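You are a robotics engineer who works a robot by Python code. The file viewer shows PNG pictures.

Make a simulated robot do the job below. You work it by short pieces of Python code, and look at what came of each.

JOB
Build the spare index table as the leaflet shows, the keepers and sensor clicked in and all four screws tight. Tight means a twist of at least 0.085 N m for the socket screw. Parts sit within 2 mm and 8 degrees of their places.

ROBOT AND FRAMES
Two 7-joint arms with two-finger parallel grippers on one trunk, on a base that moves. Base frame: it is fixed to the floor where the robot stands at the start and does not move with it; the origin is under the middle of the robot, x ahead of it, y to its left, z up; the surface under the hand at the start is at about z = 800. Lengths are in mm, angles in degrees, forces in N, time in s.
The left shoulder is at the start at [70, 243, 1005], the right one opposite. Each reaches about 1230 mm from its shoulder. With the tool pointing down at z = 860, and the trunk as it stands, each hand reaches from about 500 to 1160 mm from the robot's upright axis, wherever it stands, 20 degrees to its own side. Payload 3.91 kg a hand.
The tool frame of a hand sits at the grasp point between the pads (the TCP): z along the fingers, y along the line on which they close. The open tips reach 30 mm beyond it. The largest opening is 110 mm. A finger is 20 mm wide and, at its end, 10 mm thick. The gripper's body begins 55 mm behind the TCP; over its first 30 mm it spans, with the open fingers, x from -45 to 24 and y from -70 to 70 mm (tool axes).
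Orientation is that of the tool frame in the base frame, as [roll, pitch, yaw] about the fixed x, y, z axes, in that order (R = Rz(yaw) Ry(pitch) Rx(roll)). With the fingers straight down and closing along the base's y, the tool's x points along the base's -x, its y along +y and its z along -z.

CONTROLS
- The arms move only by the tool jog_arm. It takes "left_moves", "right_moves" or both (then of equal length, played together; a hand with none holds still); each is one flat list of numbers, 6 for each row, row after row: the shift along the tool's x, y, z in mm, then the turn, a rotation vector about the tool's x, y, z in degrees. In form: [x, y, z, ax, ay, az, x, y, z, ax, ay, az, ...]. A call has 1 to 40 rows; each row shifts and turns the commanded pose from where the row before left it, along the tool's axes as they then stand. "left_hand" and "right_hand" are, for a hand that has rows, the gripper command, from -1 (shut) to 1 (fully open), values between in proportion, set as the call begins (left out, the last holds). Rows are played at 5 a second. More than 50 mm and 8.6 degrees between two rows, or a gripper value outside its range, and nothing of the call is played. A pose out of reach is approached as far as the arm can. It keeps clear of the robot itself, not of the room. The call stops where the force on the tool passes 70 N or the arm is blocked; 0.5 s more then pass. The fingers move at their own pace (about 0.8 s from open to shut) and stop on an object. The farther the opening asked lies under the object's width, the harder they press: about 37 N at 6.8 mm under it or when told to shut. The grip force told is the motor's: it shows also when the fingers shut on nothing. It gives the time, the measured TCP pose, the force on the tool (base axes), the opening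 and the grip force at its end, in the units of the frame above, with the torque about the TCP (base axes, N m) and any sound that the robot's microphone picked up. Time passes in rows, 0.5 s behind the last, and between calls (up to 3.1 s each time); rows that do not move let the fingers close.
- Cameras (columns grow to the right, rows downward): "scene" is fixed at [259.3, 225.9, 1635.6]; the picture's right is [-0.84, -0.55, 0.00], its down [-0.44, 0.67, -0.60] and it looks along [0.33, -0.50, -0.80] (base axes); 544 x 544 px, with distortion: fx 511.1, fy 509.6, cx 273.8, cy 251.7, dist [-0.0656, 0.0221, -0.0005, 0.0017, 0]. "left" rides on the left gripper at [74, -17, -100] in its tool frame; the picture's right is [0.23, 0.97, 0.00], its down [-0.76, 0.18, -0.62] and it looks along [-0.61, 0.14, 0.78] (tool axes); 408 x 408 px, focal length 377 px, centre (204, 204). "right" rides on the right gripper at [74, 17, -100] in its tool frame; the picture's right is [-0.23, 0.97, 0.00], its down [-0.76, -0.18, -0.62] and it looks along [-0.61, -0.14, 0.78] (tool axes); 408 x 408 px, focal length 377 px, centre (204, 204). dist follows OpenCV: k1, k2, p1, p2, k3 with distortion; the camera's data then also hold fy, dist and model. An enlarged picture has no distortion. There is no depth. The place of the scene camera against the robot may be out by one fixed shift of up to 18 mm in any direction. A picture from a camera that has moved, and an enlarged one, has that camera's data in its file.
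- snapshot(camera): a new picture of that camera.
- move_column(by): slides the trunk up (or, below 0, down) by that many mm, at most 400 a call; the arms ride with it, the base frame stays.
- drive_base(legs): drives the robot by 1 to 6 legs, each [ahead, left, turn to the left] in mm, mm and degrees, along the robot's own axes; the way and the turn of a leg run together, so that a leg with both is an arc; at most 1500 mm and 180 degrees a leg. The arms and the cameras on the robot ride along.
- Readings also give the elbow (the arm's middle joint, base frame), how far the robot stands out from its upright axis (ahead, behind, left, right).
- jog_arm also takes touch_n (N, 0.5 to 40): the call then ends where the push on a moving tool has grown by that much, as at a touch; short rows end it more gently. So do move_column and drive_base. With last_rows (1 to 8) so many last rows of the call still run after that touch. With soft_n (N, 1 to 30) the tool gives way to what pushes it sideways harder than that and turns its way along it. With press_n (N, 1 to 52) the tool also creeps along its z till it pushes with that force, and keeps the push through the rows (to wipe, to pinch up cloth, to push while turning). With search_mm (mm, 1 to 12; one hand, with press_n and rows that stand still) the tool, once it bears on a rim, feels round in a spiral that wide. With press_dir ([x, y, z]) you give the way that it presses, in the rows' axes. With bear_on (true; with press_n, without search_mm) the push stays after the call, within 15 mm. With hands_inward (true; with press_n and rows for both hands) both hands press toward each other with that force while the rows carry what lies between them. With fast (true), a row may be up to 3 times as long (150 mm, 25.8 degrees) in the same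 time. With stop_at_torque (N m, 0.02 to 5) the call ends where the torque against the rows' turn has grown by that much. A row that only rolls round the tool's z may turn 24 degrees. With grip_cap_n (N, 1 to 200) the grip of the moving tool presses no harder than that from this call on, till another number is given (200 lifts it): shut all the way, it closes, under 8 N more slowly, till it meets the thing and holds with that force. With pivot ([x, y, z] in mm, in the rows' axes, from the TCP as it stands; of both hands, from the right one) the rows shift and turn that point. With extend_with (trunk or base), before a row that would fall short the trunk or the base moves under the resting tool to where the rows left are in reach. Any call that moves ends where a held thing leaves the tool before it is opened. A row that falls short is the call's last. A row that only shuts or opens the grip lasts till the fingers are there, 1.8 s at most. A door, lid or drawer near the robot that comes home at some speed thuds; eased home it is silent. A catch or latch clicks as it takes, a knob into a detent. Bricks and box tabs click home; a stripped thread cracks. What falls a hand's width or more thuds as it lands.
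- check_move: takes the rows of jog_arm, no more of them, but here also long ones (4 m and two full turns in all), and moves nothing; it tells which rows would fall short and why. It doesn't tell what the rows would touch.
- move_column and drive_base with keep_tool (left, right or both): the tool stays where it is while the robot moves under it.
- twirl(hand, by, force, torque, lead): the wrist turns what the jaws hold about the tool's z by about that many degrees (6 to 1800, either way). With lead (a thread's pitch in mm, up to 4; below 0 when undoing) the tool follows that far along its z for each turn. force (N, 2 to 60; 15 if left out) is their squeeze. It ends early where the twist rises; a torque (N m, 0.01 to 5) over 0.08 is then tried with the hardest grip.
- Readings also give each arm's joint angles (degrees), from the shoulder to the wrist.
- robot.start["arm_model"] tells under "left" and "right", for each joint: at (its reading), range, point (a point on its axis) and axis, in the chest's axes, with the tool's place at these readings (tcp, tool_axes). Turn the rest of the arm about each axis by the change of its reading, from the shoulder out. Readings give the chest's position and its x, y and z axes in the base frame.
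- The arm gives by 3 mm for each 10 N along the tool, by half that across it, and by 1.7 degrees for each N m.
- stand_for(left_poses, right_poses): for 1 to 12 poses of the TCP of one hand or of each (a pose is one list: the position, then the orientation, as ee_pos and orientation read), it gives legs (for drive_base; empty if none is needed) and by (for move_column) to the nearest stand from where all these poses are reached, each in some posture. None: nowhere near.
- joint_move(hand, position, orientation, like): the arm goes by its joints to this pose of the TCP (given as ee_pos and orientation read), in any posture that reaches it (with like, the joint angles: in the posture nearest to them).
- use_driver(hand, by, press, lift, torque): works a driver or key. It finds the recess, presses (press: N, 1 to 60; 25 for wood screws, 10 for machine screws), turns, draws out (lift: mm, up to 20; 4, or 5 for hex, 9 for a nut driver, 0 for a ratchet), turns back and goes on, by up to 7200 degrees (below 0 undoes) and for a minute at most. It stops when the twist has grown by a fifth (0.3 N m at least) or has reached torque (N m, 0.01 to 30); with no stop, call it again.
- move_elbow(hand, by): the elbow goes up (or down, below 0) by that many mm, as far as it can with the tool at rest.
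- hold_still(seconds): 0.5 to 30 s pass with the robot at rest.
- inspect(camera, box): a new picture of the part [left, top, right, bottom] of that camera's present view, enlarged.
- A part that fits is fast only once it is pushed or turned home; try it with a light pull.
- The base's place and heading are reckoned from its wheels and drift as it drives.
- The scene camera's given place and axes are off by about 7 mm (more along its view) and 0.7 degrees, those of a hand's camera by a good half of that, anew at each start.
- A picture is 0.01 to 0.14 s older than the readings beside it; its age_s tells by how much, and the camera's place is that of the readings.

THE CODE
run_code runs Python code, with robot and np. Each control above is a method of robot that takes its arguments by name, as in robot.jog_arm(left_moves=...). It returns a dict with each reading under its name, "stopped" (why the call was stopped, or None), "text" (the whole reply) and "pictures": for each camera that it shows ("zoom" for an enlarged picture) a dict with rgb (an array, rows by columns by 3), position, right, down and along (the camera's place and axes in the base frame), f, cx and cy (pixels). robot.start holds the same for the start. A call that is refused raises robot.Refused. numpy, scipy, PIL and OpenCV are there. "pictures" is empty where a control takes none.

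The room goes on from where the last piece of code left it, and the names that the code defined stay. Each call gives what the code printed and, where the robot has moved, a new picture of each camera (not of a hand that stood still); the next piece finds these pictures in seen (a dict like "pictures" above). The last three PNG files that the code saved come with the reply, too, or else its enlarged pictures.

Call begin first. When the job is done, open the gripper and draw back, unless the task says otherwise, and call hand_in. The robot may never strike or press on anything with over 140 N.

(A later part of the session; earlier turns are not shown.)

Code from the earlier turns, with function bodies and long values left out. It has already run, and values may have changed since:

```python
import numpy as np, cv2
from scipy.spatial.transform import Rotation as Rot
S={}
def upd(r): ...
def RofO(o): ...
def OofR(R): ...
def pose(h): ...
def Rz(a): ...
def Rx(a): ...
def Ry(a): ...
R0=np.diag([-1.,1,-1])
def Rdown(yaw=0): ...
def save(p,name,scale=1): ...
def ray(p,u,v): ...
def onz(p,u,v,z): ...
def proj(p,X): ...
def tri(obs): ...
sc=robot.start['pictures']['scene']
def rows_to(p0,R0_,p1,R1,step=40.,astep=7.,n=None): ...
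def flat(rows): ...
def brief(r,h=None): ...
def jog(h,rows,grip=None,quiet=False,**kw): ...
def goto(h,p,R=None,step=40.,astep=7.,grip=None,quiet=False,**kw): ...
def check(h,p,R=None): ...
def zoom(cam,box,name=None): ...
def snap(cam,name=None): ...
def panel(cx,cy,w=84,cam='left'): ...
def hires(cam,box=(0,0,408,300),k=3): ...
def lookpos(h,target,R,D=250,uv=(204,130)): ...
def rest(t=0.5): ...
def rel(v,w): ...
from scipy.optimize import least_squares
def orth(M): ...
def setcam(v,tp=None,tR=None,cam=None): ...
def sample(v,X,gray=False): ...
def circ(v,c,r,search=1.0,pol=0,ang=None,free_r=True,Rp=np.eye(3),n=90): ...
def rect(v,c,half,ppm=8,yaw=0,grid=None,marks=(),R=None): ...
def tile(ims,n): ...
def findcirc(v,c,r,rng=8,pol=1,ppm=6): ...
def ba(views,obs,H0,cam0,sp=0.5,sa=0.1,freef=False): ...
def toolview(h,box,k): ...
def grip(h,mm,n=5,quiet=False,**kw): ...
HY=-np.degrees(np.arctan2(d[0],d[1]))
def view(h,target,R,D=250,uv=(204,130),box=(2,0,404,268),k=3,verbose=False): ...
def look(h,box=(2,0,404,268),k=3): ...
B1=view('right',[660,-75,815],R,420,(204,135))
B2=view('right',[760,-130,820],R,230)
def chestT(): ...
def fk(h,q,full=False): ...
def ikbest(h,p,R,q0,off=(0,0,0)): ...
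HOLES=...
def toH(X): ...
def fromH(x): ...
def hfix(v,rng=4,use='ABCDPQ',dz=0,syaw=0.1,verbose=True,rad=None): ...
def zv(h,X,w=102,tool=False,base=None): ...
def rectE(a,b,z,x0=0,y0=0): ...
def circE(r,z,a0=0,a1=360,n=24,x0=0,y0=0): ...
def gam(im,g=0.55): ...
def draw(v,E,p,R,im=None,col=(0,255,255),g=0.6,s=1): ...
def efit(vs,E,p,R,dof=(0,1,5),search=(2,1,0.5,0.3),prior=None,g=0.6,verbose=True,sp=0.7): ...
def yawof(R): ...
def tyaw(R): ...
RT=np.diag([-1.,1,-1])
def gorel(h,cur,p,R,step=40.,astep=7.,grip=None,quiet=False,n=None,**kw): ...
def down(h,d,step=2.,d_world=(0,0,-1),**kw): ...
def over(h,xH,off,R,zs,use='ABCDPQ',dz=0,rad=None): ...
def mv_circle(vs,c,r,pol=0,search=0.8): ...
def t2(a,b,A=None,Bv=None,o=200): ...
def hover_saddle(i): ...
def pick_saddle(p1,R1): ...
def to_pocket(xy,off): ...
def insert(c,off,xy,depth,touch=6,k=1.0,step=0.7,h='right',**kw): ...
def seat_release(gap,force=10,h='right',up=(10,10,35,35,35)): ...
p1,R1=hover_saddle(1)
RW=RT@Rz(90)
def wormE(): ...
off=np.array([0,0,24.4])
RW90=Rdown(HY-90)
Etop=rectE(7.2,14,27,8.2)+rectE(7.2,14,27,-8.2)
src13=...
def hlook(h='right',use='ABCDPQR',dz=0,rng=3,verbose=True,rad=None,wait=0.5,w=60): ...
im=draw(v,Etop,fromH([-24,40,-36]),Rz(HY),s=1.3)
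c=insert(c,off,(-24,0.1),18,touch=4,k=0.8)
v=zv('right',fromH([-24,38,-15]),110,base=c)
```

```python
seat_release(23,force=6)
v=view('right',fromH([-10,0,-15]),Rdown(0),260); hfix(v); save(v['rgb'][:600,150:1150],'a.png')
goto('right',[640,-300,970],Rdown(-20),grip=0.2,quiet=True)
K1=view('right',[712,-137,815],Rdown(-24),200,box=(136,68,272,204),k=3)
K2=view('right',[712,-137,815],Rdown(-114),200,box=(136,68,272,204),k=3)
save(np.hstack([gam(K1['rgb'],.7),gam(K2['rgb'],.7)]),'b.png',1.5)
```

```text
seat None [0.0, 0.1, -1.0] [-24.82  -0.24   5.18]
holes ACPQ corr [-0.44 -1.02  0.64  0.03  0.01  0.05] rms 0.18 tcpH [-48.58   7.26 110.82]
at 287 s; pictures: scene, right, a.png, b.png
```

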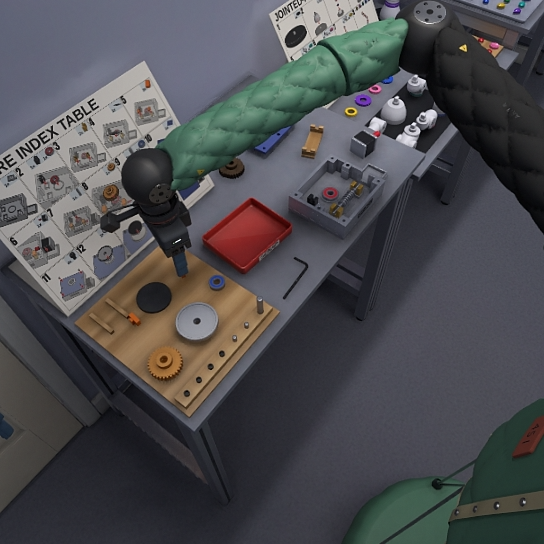

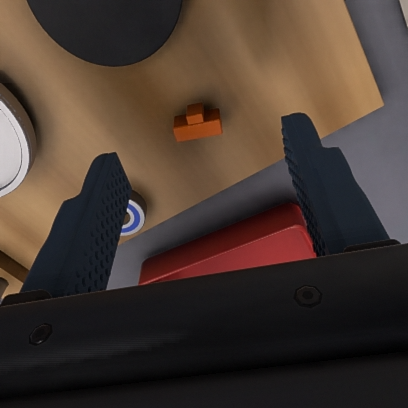

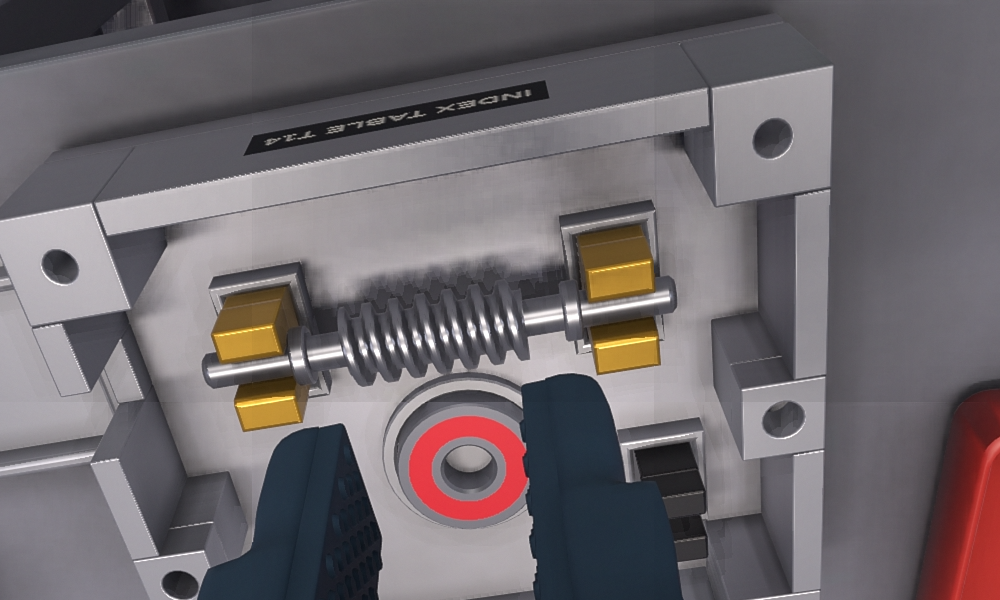

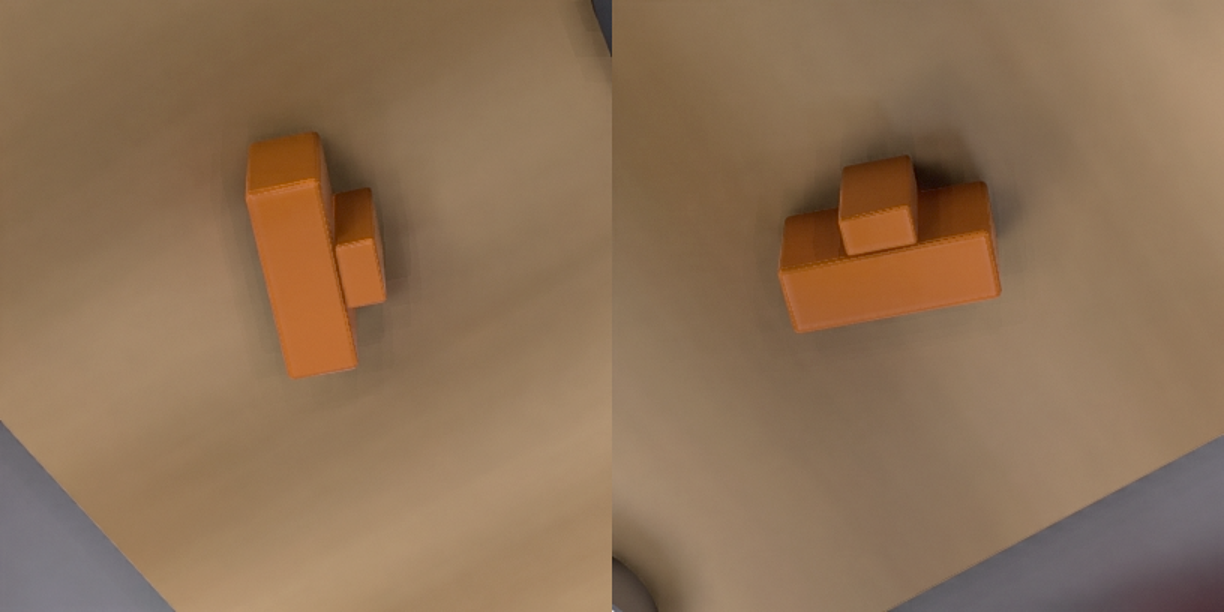

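```python
# lying frame: x along the bar, y toward the tongue, z up; origin under the bar/tongue seam, on the board
def kE(z=14,e=0.15):
    P=[(-12+e,-8+e),(12-e,-8+e),(12-e,-e),(4-e,-e),(4-e,5-e),(-4+e,5-e),(-4+e,-e),(-12+e,-e)]
    return [([*P[i],z],[*P[(i+1)%8],z]) for i in range(8)]
c1=[tri([(K1,a[0]/1.5,a[1]/1.5),(K2,(b[0]-612)/1.5,b[1]/1.5)]) for a,b in (((247,196),(796,334)),((290,379),(1002,294)),((357,368),(993,232)),((319,181),(779,272)),((386,301),(909,205)))]
print(c1)
P=np.array([c[0] for c in c1]); d=P[1]+P[2]-P[0]-P[3]; ky=np.degrees(np.arctan2(d[1],d[0])); kp=(P[2]+P[3])/2-[0,0,14]
print(kp,ky)
Ea=kE()+[([-12,-7,0],[-12,-1,0])]; Eb=kE()+[([-3,5,0],[3,5,0]),([5,0,0],[11,0,0]),([-5,0,0],[-11,0,0])]
pa,Ra=efit(K1,Ea,kp,Rz(ky)); pb,Rb=efit(K2,Eb,kp,Rz(ky))
save(np.hstack([draw(K1,Ea,pa,Ra,s=2)[140:560,260:620],draw(K2,Eb,pb,Rb,s=2)[140:560,180:600]]),'a.png')
kp=(pa+pb)/2; ky=(yawof(Ra)+yawof(Rb))/2
def kpick(kp,ky,al=50,Tc=(9.5,3.3)):
    R=Rdown(ky-90)@Ry(al); tip=kp+Rz(ky)@[0,-Tc[1],Tc[0]]; return tip-R[:,2]*30,R
pk,Rk=kpick(kp,ky); print(pk,Rk)
q0=S['right_joint angles']
print(ikbest('right',pk,Rk,q0)); print(ikbest('right',[735,-149,840],Rdown(0)@Ry(-40),q0))
```

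```text
[(array([ 699.41, -132.69,  821.  ]), [0.03, 0.03]), (array([ 720.79, -143.28,  820.02]), [0.07, 0.07]), (array([ 724.41, -136.3 ,  820.07]), [0.09, 0.09]), (array([ 702.84, -125.53,  820.87]), [0.03, 0.03]), (array([ 719.11, -128.19,  820.52]), [0.09, 0.09])]
[ 713.62 -130.91  806.47] -26.438827159198617
fit dx [-0.07 -0.19  0.    0.    0.    0.89] inl 0.79 p [ 713.47 -131.06  806.47] o [  0.     0.   -25.55]
fit dx [-0.35 -0.18  0.    0.    0.    0.51] inl 0.88 p [ 713.22 -130.92  806.47] o [  0.     0.   -25.93]
[ 701.94 -154.66  835.25] [[ 0.28  0.9   0.33]
 [ 0.58 -0.43  0.69]
 [ 0.77  0.   -0.64]]
(array([ 67.47,  51.53, -74.81, 111.52, -96.57,  42.63,  -9.48]), np.float64(32.47824827303576), 4, array([ 342.74, -689.22,  946.83]), np.float64(0.0186522801997908))
(array([  94.14,   39.69, -105.15,  113.59, -133.27,   69.66,  -93.96]), np.float64(30.412645485901905), 4, array([ 441.25, -605.25, 1099.07]), np.float64(0.012398256851799409))
at 287 s; pictures: a.png
```

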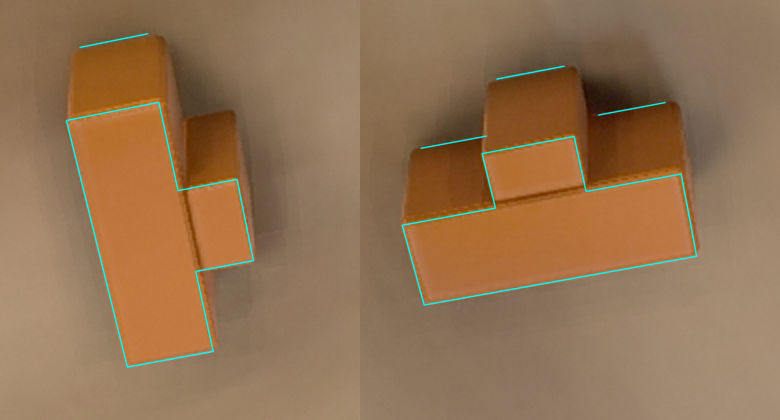

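```python
r=goto('right',pk+[0,0,100],Rk,grip=38/55-1); print(S['right_joint angles'],S['right_elbow'])
r=goto('right',pk+[0,0,30],Rk,step=12,touch_n=5); print(S['right_joint angles'],S['right_elbow'])
rest()
v=zv('right',kp+[0,0,8],100)
Et=kE()+[([-11,-8,0],[11,-8,0])]
pa,Ra=efit(v,kE(),kp,Rz(ky))
save(draw(v,kE(),pa,Ra,s=1.3),'a.png')
z=zoom('scene',[130,130,330,330],'b.png')
```

```text
right: p=[ 700.7 -154.2  935.1] o=[179.9 -49.8  64.1] F=[0.4 0.1 0.7] T=[-0.01 -0.01  0.04] gap=38.2 g=0.1 t= 289.7   {"right joints allow a turn about the tool's z of": [180.0, -160.0]}
[92.8, 53.2, -95.4, 114.3, -86.1, 36.5, -5.3] [354.2, -702.6, 1094.7]
right: p=[ 701.6 -154.9  863.9] o=[-179.6  -50.3   63.9] F=[ 0.6  0.7 -1. ] T=[0.   0.01 0.  ] gap=38.2 g=0.1 t= 292.9   {"right joints allow a turn about the tool's z of": [180.0, -160.0]}
[87.4, 52.7, -97.1, 113.1, -90.3, 31.8, -6.3] [359.2, -699.3, 1062.8]
fit dx [ 0.05  0.92  0.    0.    0.   -0.26] inl 0.85 p [ 713.79 -130.18  806.47] o [  0.   0. -26.]
at 293 s; pictures: scene, right, a.png, b.png
```

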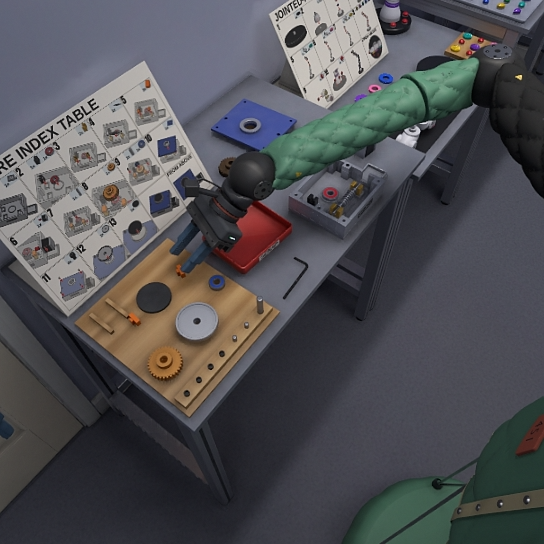

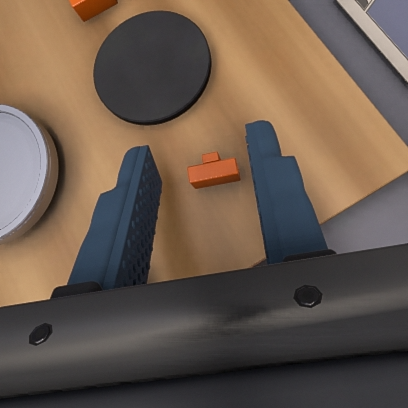

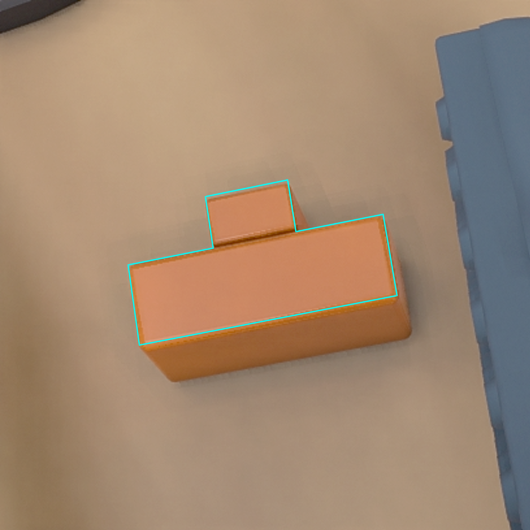

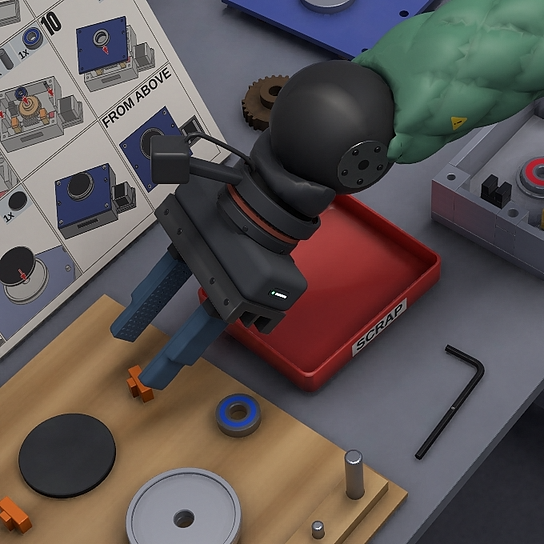

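```python
print('tray rim',tri([(B1,272,638),(B2,100,345)]),'scene',onz(sc,242,268,801),onz(sc,242,261,822))
pk,Rk=kpick(pa,yawof(Ra))
r=goto('right',pk+[0,0,12],Rk,step=4,touch_n=3)
if not r['stopped']: r=goto('right',pk+[0,0,0.3],Rk,step=1.5,touch_n=3)
rest()
v=zv('right',kp+[0,0,8],110)
pb,Rb=efit(v,kE(),pa,Ra)
tp,tR=pose('right'); print('tip in keeper frame',Rb.T@(tp+tR[:,2]*30-pb))
save(draw(v,kE(),pb,Rb,s=1.3),'a.png')
```

```text
tray rim (array([ 729.97, -232.23,  806.54]), [0.51, 0.51]) scene [ 629.8  -226.18  801.  ] [ 630.15 -228.5   822.  ]
right: p=[ 702.2 -154.   846.9] o=[179.7 -50.1  64.4] F=[ 0.3 -1.   0. ] T=[-0.01  0.02 -0.02] gap=38.2 g=0.1 t= 294.8   {"right joints allow a turn about the tool's z of": [180.0, -160.0]}
right: p=[ 703.  -154.7  836.4] o=[179.7 -50.1  64.4] F=[0.2 0.4 0.3] T=[ 0.02 -0.01 -0.02] gap=38.2 g=0.1 t= 296.8   {"right joints allow a turn about the tool's z of": [180.0, -160.0]}
fit dx [0.26 0.2  0.   0.   0.   0.71] inl 0.92 p [ 714.11 -130.11  806.47] o [  0.    0.  -25.3]
tip in keeper frame [ 0.65 -4.01 10.69]
at 297 s; pictures: scene, right, a.png
```

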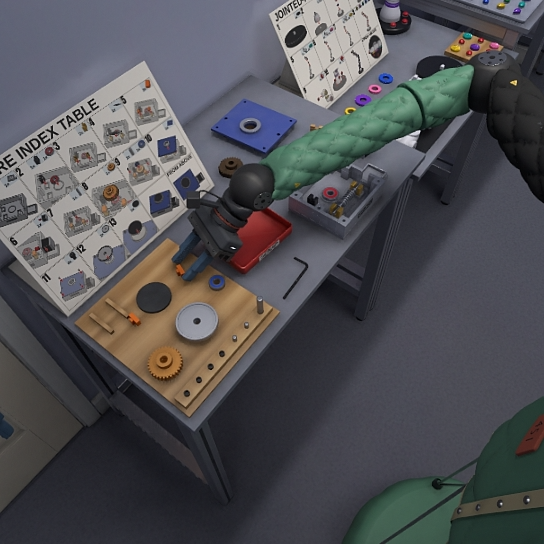

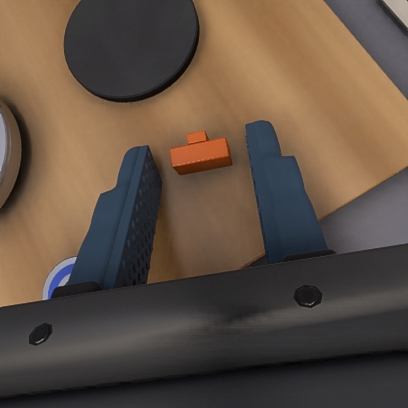

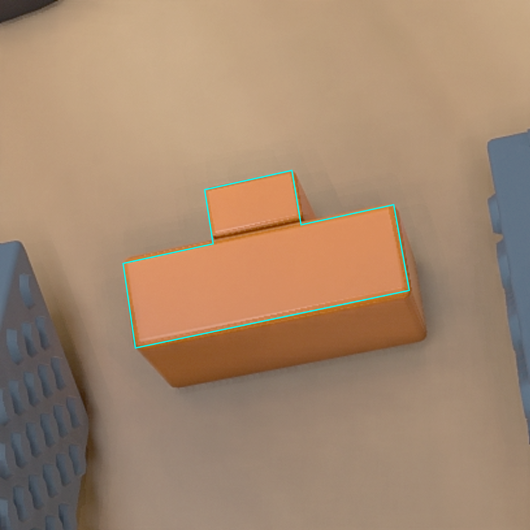

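```python
def wmove(h,d,n=1,**kw):
    R=pose(h)[1]; return jog(h,[list(R.T@np.array(d,float)/n)+[0,0,0]]*n,**kw)
def keeper_close(pb,Rb):
    tp,tR=pose('right'); e=np.array([0,-3.3,9.4])-Rb.T@(tp+tR[:,2]*30-pb)
    wmove('right',Rb@e,n=2,touch_n=3)
    grip('right',0,n=4); tp,tR=pose('right')
    pt=tR.T@(pb-tp); Rt=tR.T@Rb
    wmove('right',[0,0,15],n=3,quiet=True); wmove('right',[0,0,75],n=3); rest()
    v=zv('right',pt+Rt@[0,0,8],110,tool=True)
    E=[e for i,e in enumerate(kE()) if i not in (1,7)]+[([-10,-8,0.2],[10,-8,0.2])]
    pt[1]=pt[1]*0
    p2,R2=efit(v,E,pt,Rt,dof=(0,1,2,3),prior=(1,1,0.7,3))
    save(draw(v,E,p2,R2,s=1.3),'a.png'); return p2,R2
kin,kRin=keeper_close(pb,Rb)
```

```text
right: p=[ 702.2 -153.1  833.9] o=[179.7 -50.1  64.4] F=[-0.5  0.5  0. ] T=[ 0.   -0.01 -0.02] gap=38.2 g=0.1 t= 297.9   {"right joints allow a turn about the tool's z of": [180.0, -160.0]}
right: p=[ 702.5 -153.1  833.8] o=[180.  -49.9  64.4] F=[ 0.  -0.5  0.6] T=[0.02 0.   0.  ] gap=22.7 g=37.3 t= 299.1   {"right joints allow a turn about the tool's z of": [180.0, -160.0]}
right: p=[ 702.5 -151.3  925.4] o=[180.  -49.9  64.4] F=[-0.5 -0.5  1.2] T=[-0.04  0.02  0.03] gap=22.7 g=37.1 t= 301.2   {"right joints allow a turn about the tool's z of": [180.0, -160.0]}
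fit dx [-0.56  0.75 -2.25 -1.32  0.    0.  ] inl 0.95 p [-5.56 -0.56 39.31] o [128.78  -0.23  89.81]
at 302 s; pictures: scene, right, a.png
```

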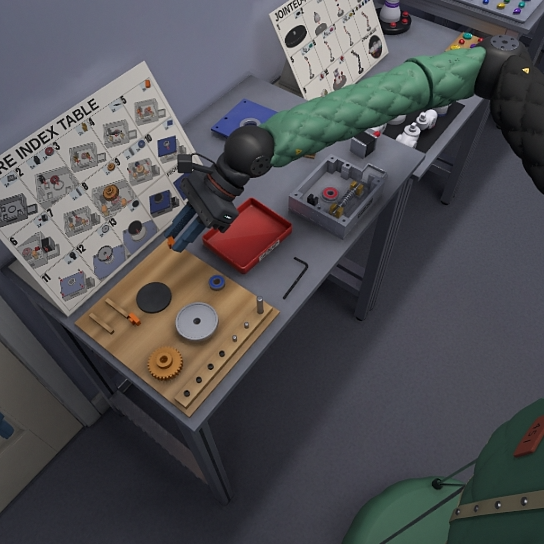

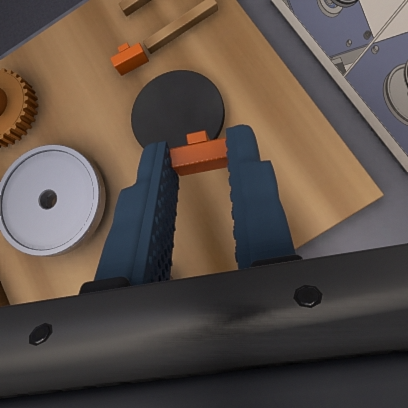

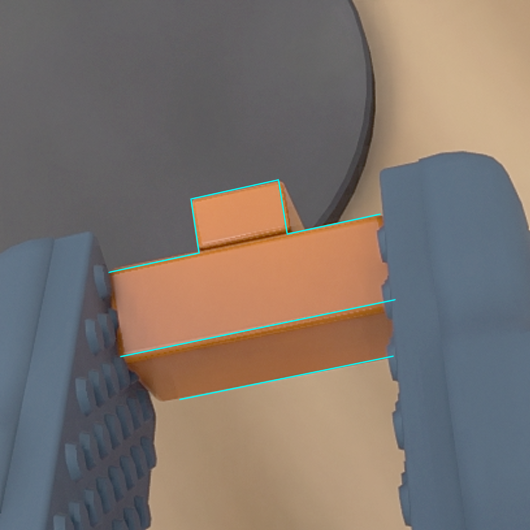

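```python
def keeper_turn(kin,kRin,spot):
    Rp=Rdown(0)@Ry(-40)
    yv=Rp@kRin[:,1]; Rp=Rot.align_vectors([[0,0,-1]],[yv])[0].as_matrix()@Rp
    foot=kin+kRin@[0,5,7]
    goto('right',[715,-150,950],Rdown(-60),quiet=True)
    p=np.array([spot[0],spot[1],807.])-Rp@foot
    r=goto('right',p+[0,0,80],Rp); print(S['right_joint angles'],S['right_elbow'])
    return p,Rp,foot
pp,Rp,foot=keeper_turn(kin,kRin,(748,-135))
print(pp,Rp@kRin)
r=goto('right',pp+[0,0,30],Rp,step=8,touch_n=3)
z=zoom('scene',[130,150,310,330]); tp,tR=pose('right')
im=z['rgb'].astype(np.uint8).copy()
for X in ([0,0,0],[78.6,20,-105.7],[0,0,30]):
    u=proj(z,tp+tR@X)[0]; cv2.circle(im,(int(u[0]),int(u[1])),3,(0,255,255),1)
save(im,'a.png',1.5)
```

```text
right: p=[ 726.2 -135.5  920.2] o=[179.6  38.7 179.7] F=[-1.4 -0.5  0.6] T=[-0.03 -0.03  0.  ] gap=22.7 g=36.8 t= 306.9   {"right joints allow a turn about the tool's z of": [310.0, -100.0]}
[107.1, 37.6, -110.9, 115.7, -122.9, 68.5, -91.9] [434.2, -599.8, 1198.2]
[ 726.04 -134.58  839.17] [[-0. -0. -1.]
 [ 1.  0. -0.]
 [-0. -1. -0.]]
right: p=[ 725.5 -133.7  868.6] o=[-180.    39.1  180. ] F=[0.7 0.2 0.8] T=[-0.02 -0.02  0.  ] gap=22.7 g=37.2 t= 309.7   {"right joints allow a turn about the tool's z of": [310.0, -100.0]}
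at 310 s; pictures: scene, right, a.png
```

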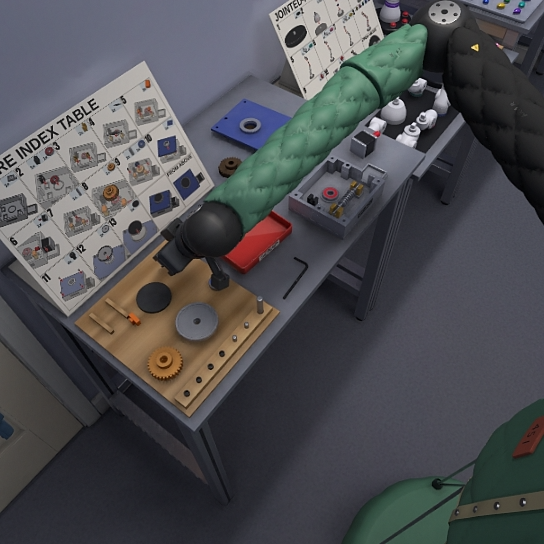

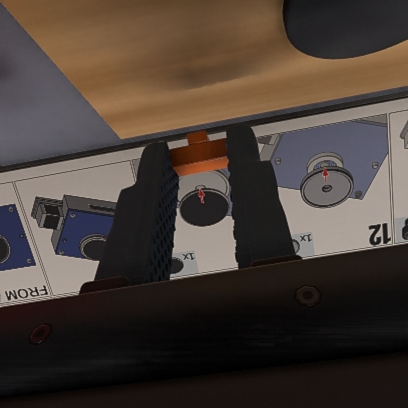

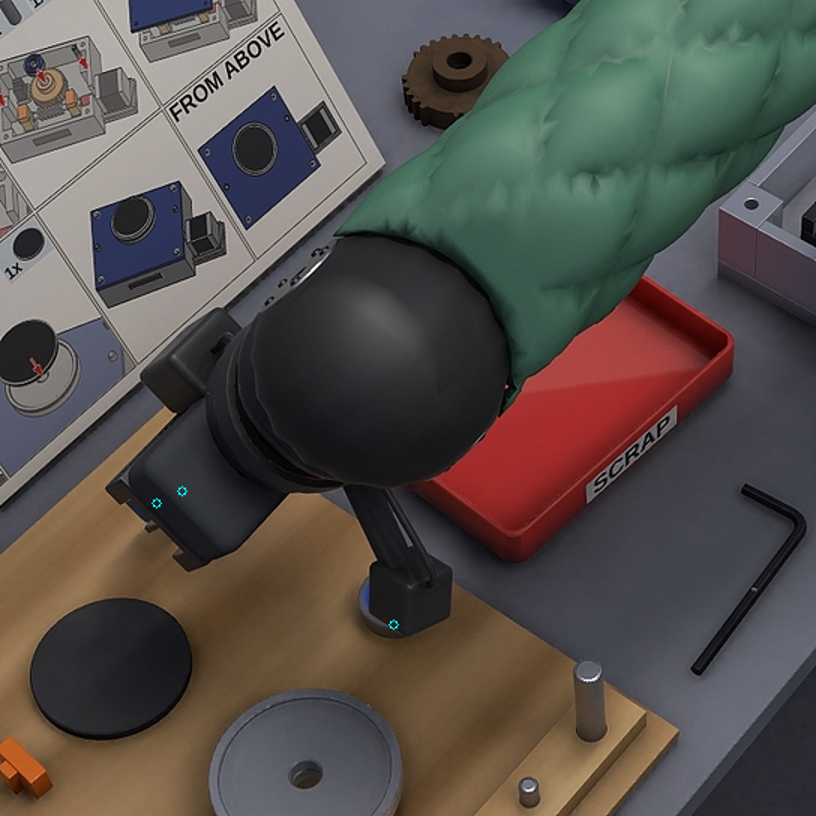

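```python
r=goto('right',pp+[0,0,7],Rp,step=5,touch_n=3)
r=down('right',11,step=0.6,touch_n=2.5); tp,tR=pose('right'); print(tp+tR@foot)
rest(); v=zv('right',kin+kRin@[0,0,8],110,tool=True)
save(draw(v,kE(),kin,kRin,s=1.3),'a.png')
```

```text
right: p=[ 727.7 -135.1  845.3] o=[179.5  38.7 179.7] F=[ 0.2  0.3 -0.1] T=[-0.03  0.01  0.  ] gap=22.7 g=36.5 t= 311.1   {"right joints allow a turn about the tool's z of": [310.0, -100.0]}
right: p=[ 727.8 -136.2  838.6] o=[179.8  38.7 179.7] F=[ 0.3 -0.8  0.8] T=[-0.01 -0.04  0.01] gap=22.7 g=36.7 t= 314.3 STOP: stopped in row 14 (right hand): the force on the tool changed by as much as was asked; the commanded pose now lies on the row's line, as far along as the tool got {"right joints allow a turn about the tool's z of": [310.0, -100.0], 'stopped in row 14 (right hand)': "the force on the tool changed by as much as was asked; the commanded pose now lies on the row's line, as far along as the tool got"}
[ 749.71 -136.77  806.4 ]
at 315 s; pictures: scene, right, a.png
```

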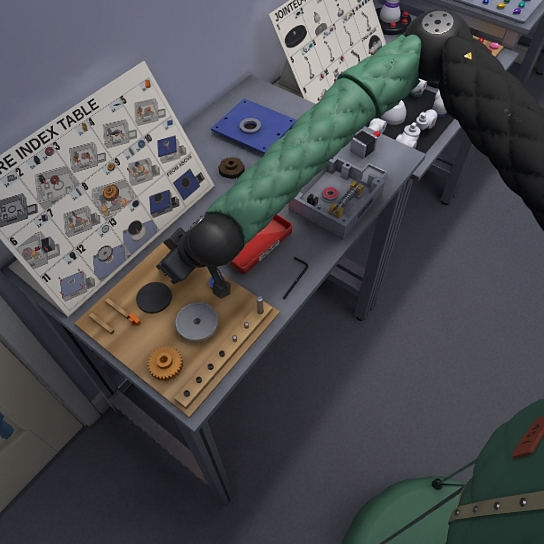

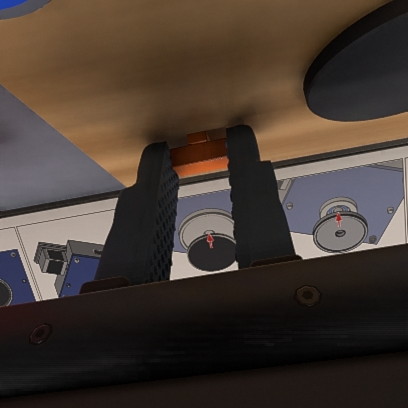

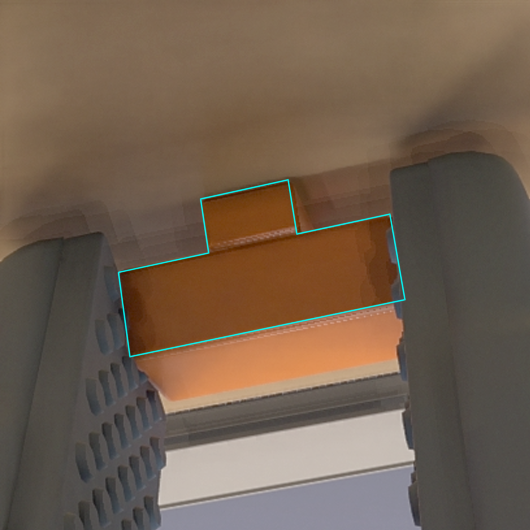

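```python
# standing frame: x across (14), y along the bar (24), origin at the tongue's foot
ESt=rectE(13.7,23.7,13)+[([-7,-11,5],[-7,11,5])]
def keeper_regrip_hover(foot):
    tp,tR=pose('right'); ks=tp+tR@foot; ks[2]=806.7
    grip('right',36,n=4,quiet=True)
    wmove('right',[0,0,15],n=3,quiet=True); wmove('right',[0,0,60],n=2,quiet=True)
    goto('right',[ks[0],ks[1],920],Rdown(0),quiet=True)
    goto('right',[ks[0],ks[1],865],Rdown(0),step=15,quiet=True); rest()
    v=zv('right',ks+[0,0,8],100)
    p1,R1=efit(v,ESt,ks,Rz(0),search=(3,1.5,0.7,0.3))
    save(np.hstack([draw(v,[],p1,R1,s=1.2),draw(v,ESt,p1,R1,s=1.2)]),'a.png'); return p1,R1
p1,R1=keeper_regrip_hover(foot)
```

```text
fit dx [0.65 1.88 0.   0.   0.   0.22] inl 0.81 p [ 750.36 -134.79  806.7 ] o [0.   0.   0.22]
at 321 s; pictures: scene, right, a.png
```

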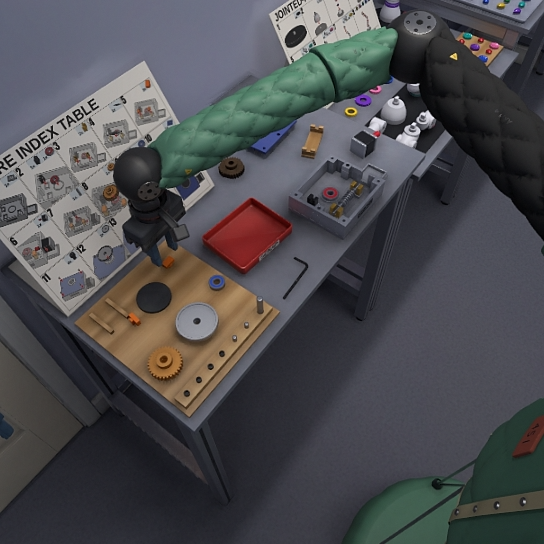

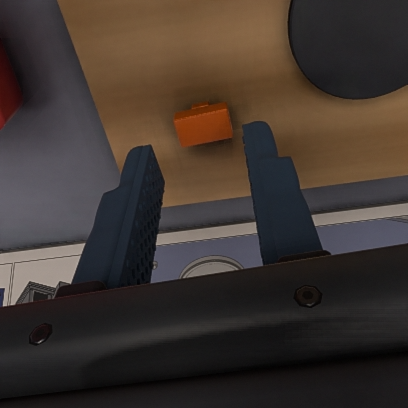

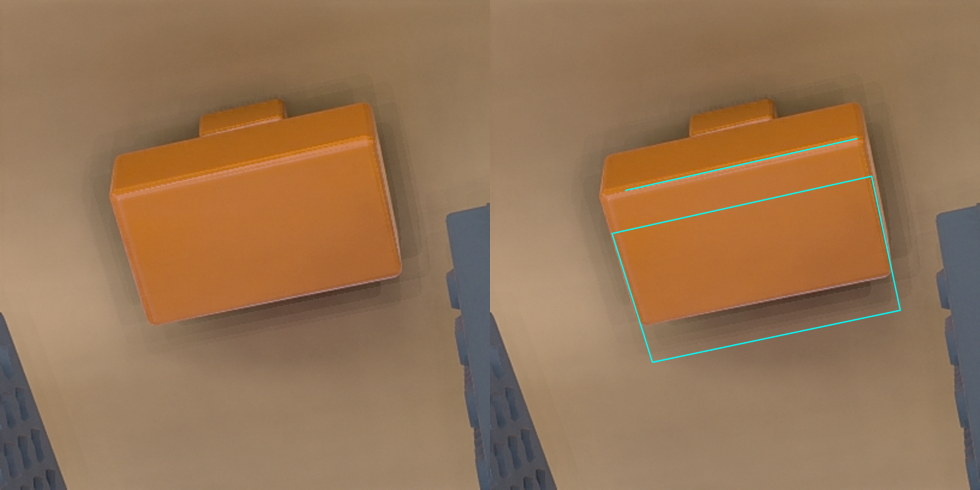

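```python
v=zv('right',p1+[0,0,8],100)
p1,R1=efit(v,ESt,p1-[3.6,0,0],R1,search=(1.5,0.7,0.3))
im0=draw(v,ESt,p1,R1,s=1.2)
EIn=[([-6.85,-9,13],[-6.85,9,13]),([6.85,-9,13],[6.85,9,13]),([-7,-9,5],[-7,9,5]),([-7,-3,0],[-7,3,0]),([-7,-3.9,0.5],[-7,-3.9,3]),([-7,3.9,0.5],[-7,3.9,3])]
def keeper_regrip(p1,R1):
    r=goto('right',[p1[0],p1[1],806.7+6+30],Rdown(yawof(R1)),step=5,touch_n=4)
    grip('right',0,n=4); tp,tR=pose('right'); pt=tR.T@(p1-tp); pt[1]=0; print(pt)
    wmove('right',[0,0,15],n=3,quiet=True); wmove('right',[0,0,90],n=3,quiet=True); rest()
    v=zv('right',[0,0,30],100,tool=True)
    p2,R2=efit(v,EIn,pt,RT,dof=(0,1,2,4),prior=(1,0.5,0.5,2),search=(1.2,0.6,0.3))
    return p2,R2,draw(v,EIn,p2,R2,s=1.2)
off,R2,im=keeper_regrip(p1,R1)
save(np.hstack([im0,im]),'a.png')
```

```text
fit dx [-0.11  0.3   0.    0.    0.   -0.48] inl 0.86 p [ 746.64 -134.49  806.7 ] o [ 0.    0.   -0.26]
right: p=[ 747.7 -135.   843.4] o=[-179.9   -0.1  179.7] F=[ 0.3  0.4 -0.4] T=[ 0.01 -0.03 -0.01] gap=35.6 g=0.0 t= 322.9   {"right joints allow a turn about the tool's z of": [300.0, -50.0]}
right: p=[ 747.2 -134.2  842.5] o=[-179.8   -0.1  179.7] F=[0.8 0.1 2.3] T=[-0.01  0.03 -0.01] gap=22.9 g=37.3 t= 324.0   {"right joints allow a turn about the tool's z of": [300.0, -50.0]}
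[ 0.49  0.   35.8 ]
fit dx [ 2.6  -0.33 -2.4   0.   -0.65  0.  ] inl 0.93 p [-2.1  -0.33 38.2 ] o [180.     0.65 180.  ]
at 327 s; pictures: scene, right, a.png
```

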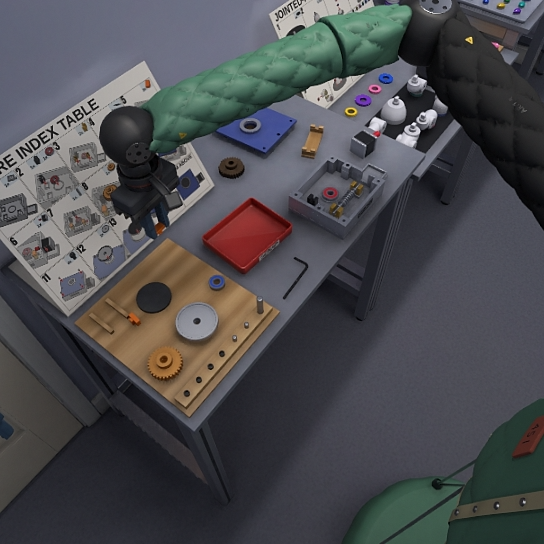

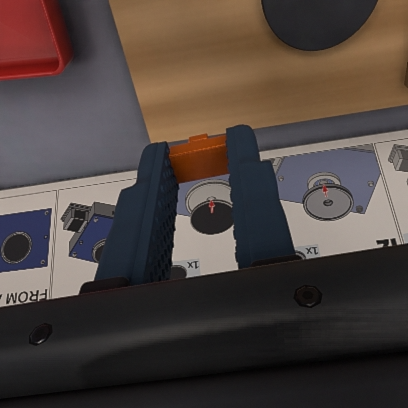

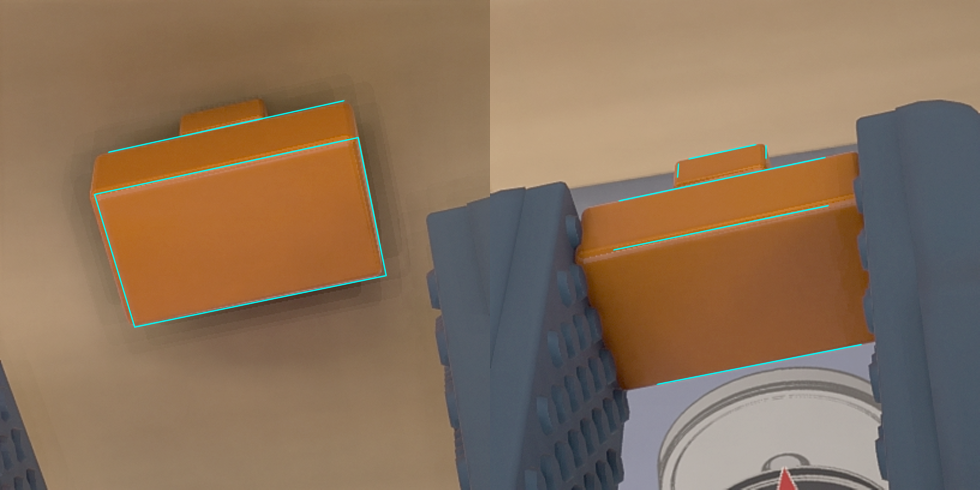

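```python
def to_saddle(y,off):
    goto('right',[640,-320,960],Rdown(-50),quiet=True)
    c=over('right',(-24,y),off,RW90,(50,15,-5))
    v=zv('right',fromH([-24,y,-6]),110,base=c)
    im=draw(v,Etop,fromH([-24,y,-36]),Rz(HY),s=1.3); draw(v,EIn,c[0]+c[1]@off,c[1]@RT,im,(255,255,0),s=1.3)
    save(np.hstack([draw(v,[],p1,R1,s=1.3),im]),'a.png'); return c
off=np.array([-0.8,0,36.1])
c=to_saddle(40,off)
```

```text
held point at [-25.06  39.5   50.43] tilt [-0.5   0.12  0.29] corr [-0.02 -1.71 -0.06]
held point at [-24.47  40.85  14.47] tilt [ 0.41  0.17 -0.29] corr [ 0.2   0.13 -0.01]
held point at [-23.58  39.7   -4.31] tilt [-0.2   0.01  0.21] corr [-0.6  -0.19  0.01]
at 336 s; pictures: scene, right, a.png
```

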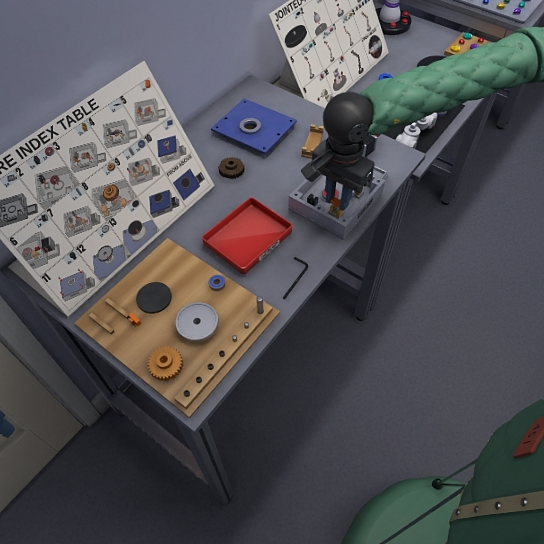

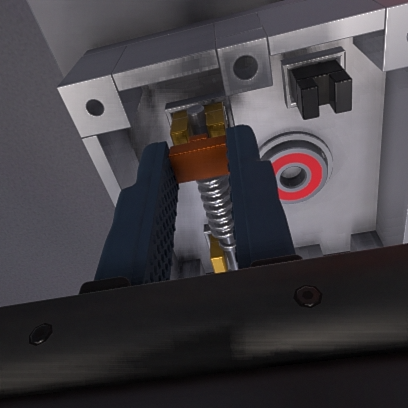

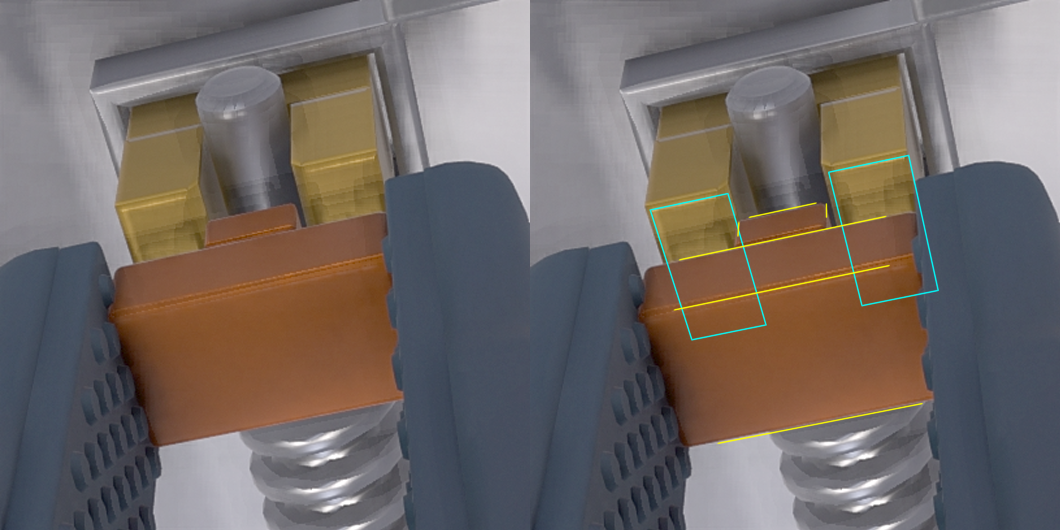

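```python
c=insert(c,off,(-24.2,40.2),14,touch=9,k=0.7,step=0.5)
v=zv('right',fromH([-24,40,-10]),110,base=c); save(gam(v['rgb'],0.7),'a.png',1.3)
```

```text
stop snap F [1.7, -1.1, 1.5] [1.7, -0.6, 1.8] T [-0.05, -0.04, 0.0] held point [-24.22  39.51 -15.72]
at 343 s; pictures: scene, right, a.png
```

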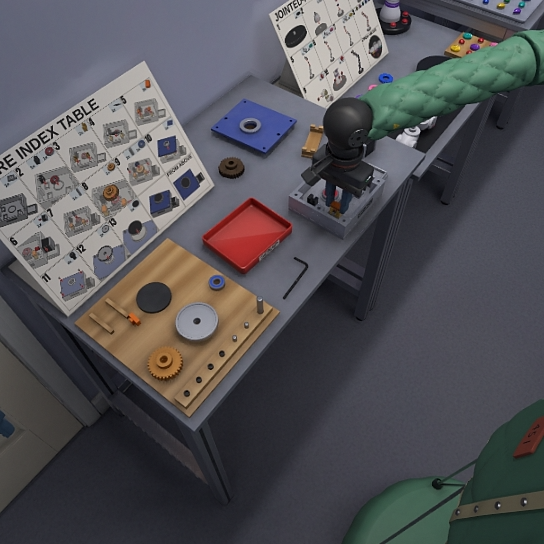

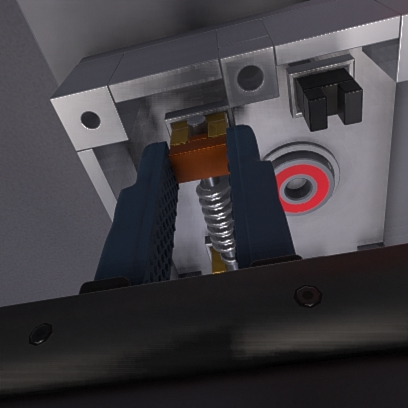

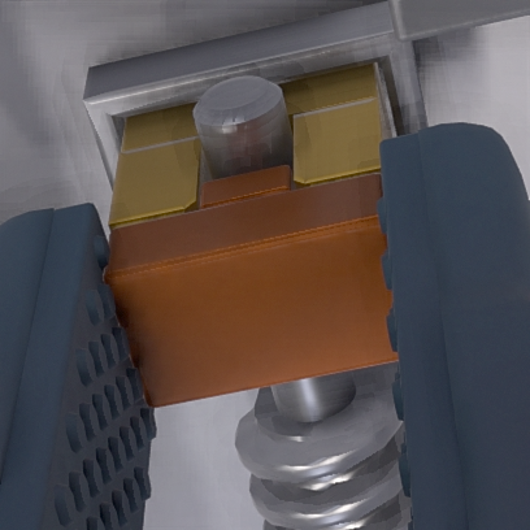

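```python
seat_release(29,force=8)
goto('right',[660,-250,970],Rdown(-40),quiet=True)
k2=np.array([713.5,0.2,807.3]); k2y=-7
goto('right',[k2[0],k2[1]-1.5,920],Rdown(k2y),grip=26/55-1,quiet=True)
goto('right',[k2[0],k2[1]-1.5,866],Rdown(k2y),step=15,quiet=True); rest()
v=zv('right',k2+[0,0,8],110)
pa,Ra=efit(v,Ea,k2,Rz(k2y),search=(3,1.5,0.7,0.3))
save(draw(v,Ea,pa,Ra,s=1.3),'a.png')
```

```text
seat None [0.8, 0.3, 0.4] [-23.51  41.02  20.48]
fit dx [ 2.44  0.21  0.    0.    0.   -2.04] inl 0.69 p [715.95   0.11 807.3 ] o [ 0.    0.   -9.04]
at 356 s; pictures: scene, right, a.png
```

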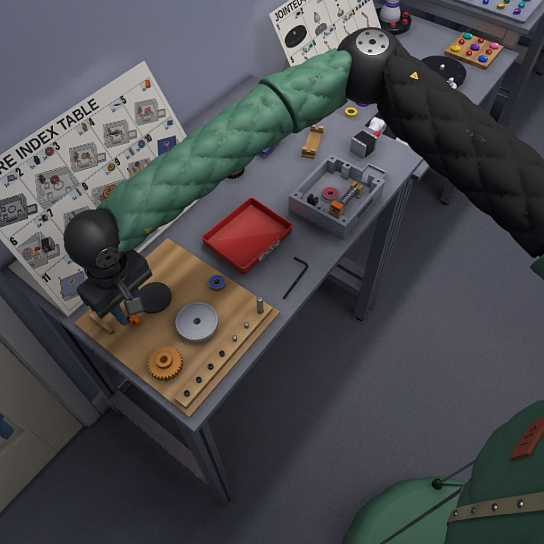

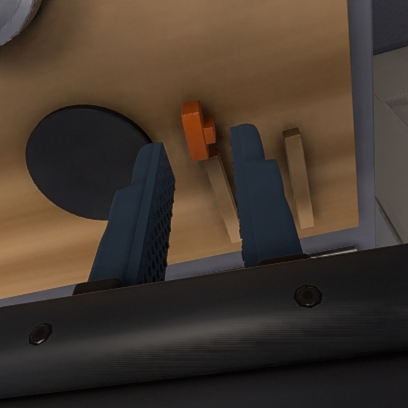

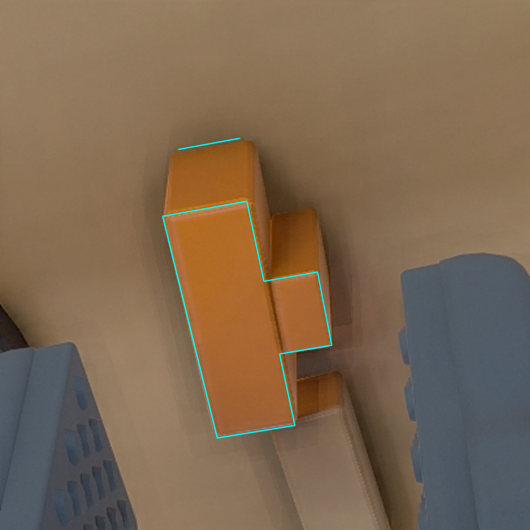

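```python
g=pa+Ra@[-0.7,-1.5,0]
r=goto('right',[g[0],g[1],844],Rdown(yawof(Ra)),step=5,touch_n=4)
grip('right',0,n=4); tp,tR=pose('right'); kt=tR.T@(pa-tp); print(kt)
wmove('right',[-1,0,15],n=3,quiet=True); wmove('right',[0,0,40],n=2,quiet=True)
Rq=Rdown(-26); pq=np.array([713.6,-130.9,806.7])-Rq@kt
goto('right',pq+[0,0,55],Rq,quiet=True); goto('right',pq+[0,0,6],Rq,step=12,quiet=True)
r=down('right',10,step=0.7,touch_n=3,quiet=True); print(r['stopped'] is not None,pose('right')[0],pq)
grip('right',24,n=3,quiet=True); wmove('right',[0,0,22],n=3,quiet=True); rest()
kp=np.array([713.6,-130.9,806.6]); v=zv('right',kp+[0,0,8],110)
pa,Ra=efit(v,Ea,kp,Rz(-26),search=(3,1.5,0.7,0.3)); save(draw(v,Ea,pa,Ra,s=1),'a.png')
```

```text
right: p=[714.4  -2.5 844.8] o=[180.    0.1 171. ] F=[ 0.1  0.4 -0.1] T=[ 0.01 -0.04  0.  ] gap=26.2 g=0.0 t= 357.1   {"right joints allow a turn about the tool's z of": [290.0, -70.0]}
right: p=[713.6  -1.3 844.4] o=[180.   0. 171.] F=[-1.1 -0.9  0.2] T=[-0.01 -0.02  0.04] gap=11.7 g=36.9 t= 358.5   {"right joints allow a turn about the tool's z of": [290.0, -70.0]}
[-2.1   1.76 37.1 ]
True [ 712.7 -131.2  844.2] [ 710.94 -131.56  843.8 ]
fit dx [1.18 0.06 0.   0.   0.   0.49] inl 0.74 p [ 714.68 -131.36  806.6 ] o [  0.     0.   -25.51]
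at 368 s; pictures: scene, right, a.png
```

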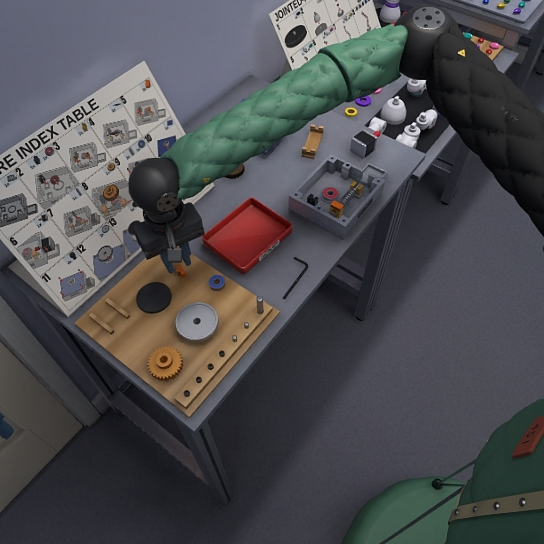

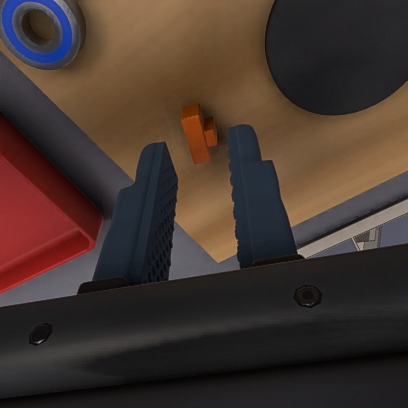

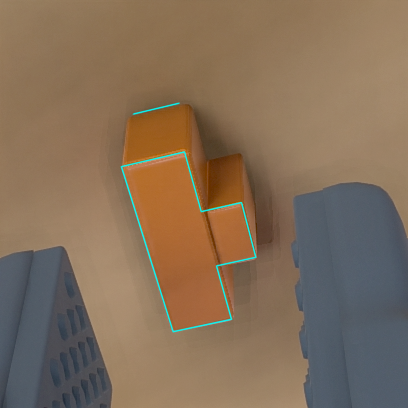

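```python
wmove('right',[0,0,60],n=2,quiet=True)
pk,Rk=kpick(pa,yawof(Ra))
goto('right',pk+[0,0,100],Rdown(-116),grip=38/55-1,quiet=True)
r=goto('right',pk+[0,0,100],Rk,quiet=True)
r=goto('right',pk+[0,0,30],Rk,step=12,touch_n=5,quiet=True); rest()
v=zv('right',pa+[0,0,8],100); pa,Ra=efit(v,kE(),pa,Ra)
pk,Rk=kpick(pa,yawof(Ra))
r=goto('right',pk+[0,0,12],Rk,step=4,touch_n=3,quiet=True)
if not r['stopped']: r=goto('right',pk+[0,0,0.8],Rk,step=1.5,touch_n=3)
rest()
v=zv('right',pa+[0,0,8],110)
pb,Rb=efit(v,kE(),pa,Ra)
tp,tR=pose('right'); print('tip in keeper frame',Rb.T@(tp+tR[:,2]*30-pb))
save(draw(v,kE(),pb,Rb,s=1),'a.png')
```

```text
fit dx [-2.21  0.95  0.    0.    0.   -0.51] inl 0.91 p [ 713.1  -129.55  806.6 ] o [  0.     0.   -26.02]
right: p=[ 703.4 -154.1  835.2] o=[-180.   -49.8   63.7] F=[1.  0.4 0.2] T=[ 0.    0.   -0.02] gap=37.7 g=0.0 t= 382.0   {"right joints allow a turn about the tool's z of": [170.0, -160.0]}
fit dx [ 1.59 -0.35  0.    0.    0.   -0.52] inl 1.0 p [ 714.38 -130.56  806.6 ] o [  0.     0.   -26.54]
tip in keeper frame [ 0.55 -2.96  9.14]
at 382 s; pictures: scene, right, a.png
```

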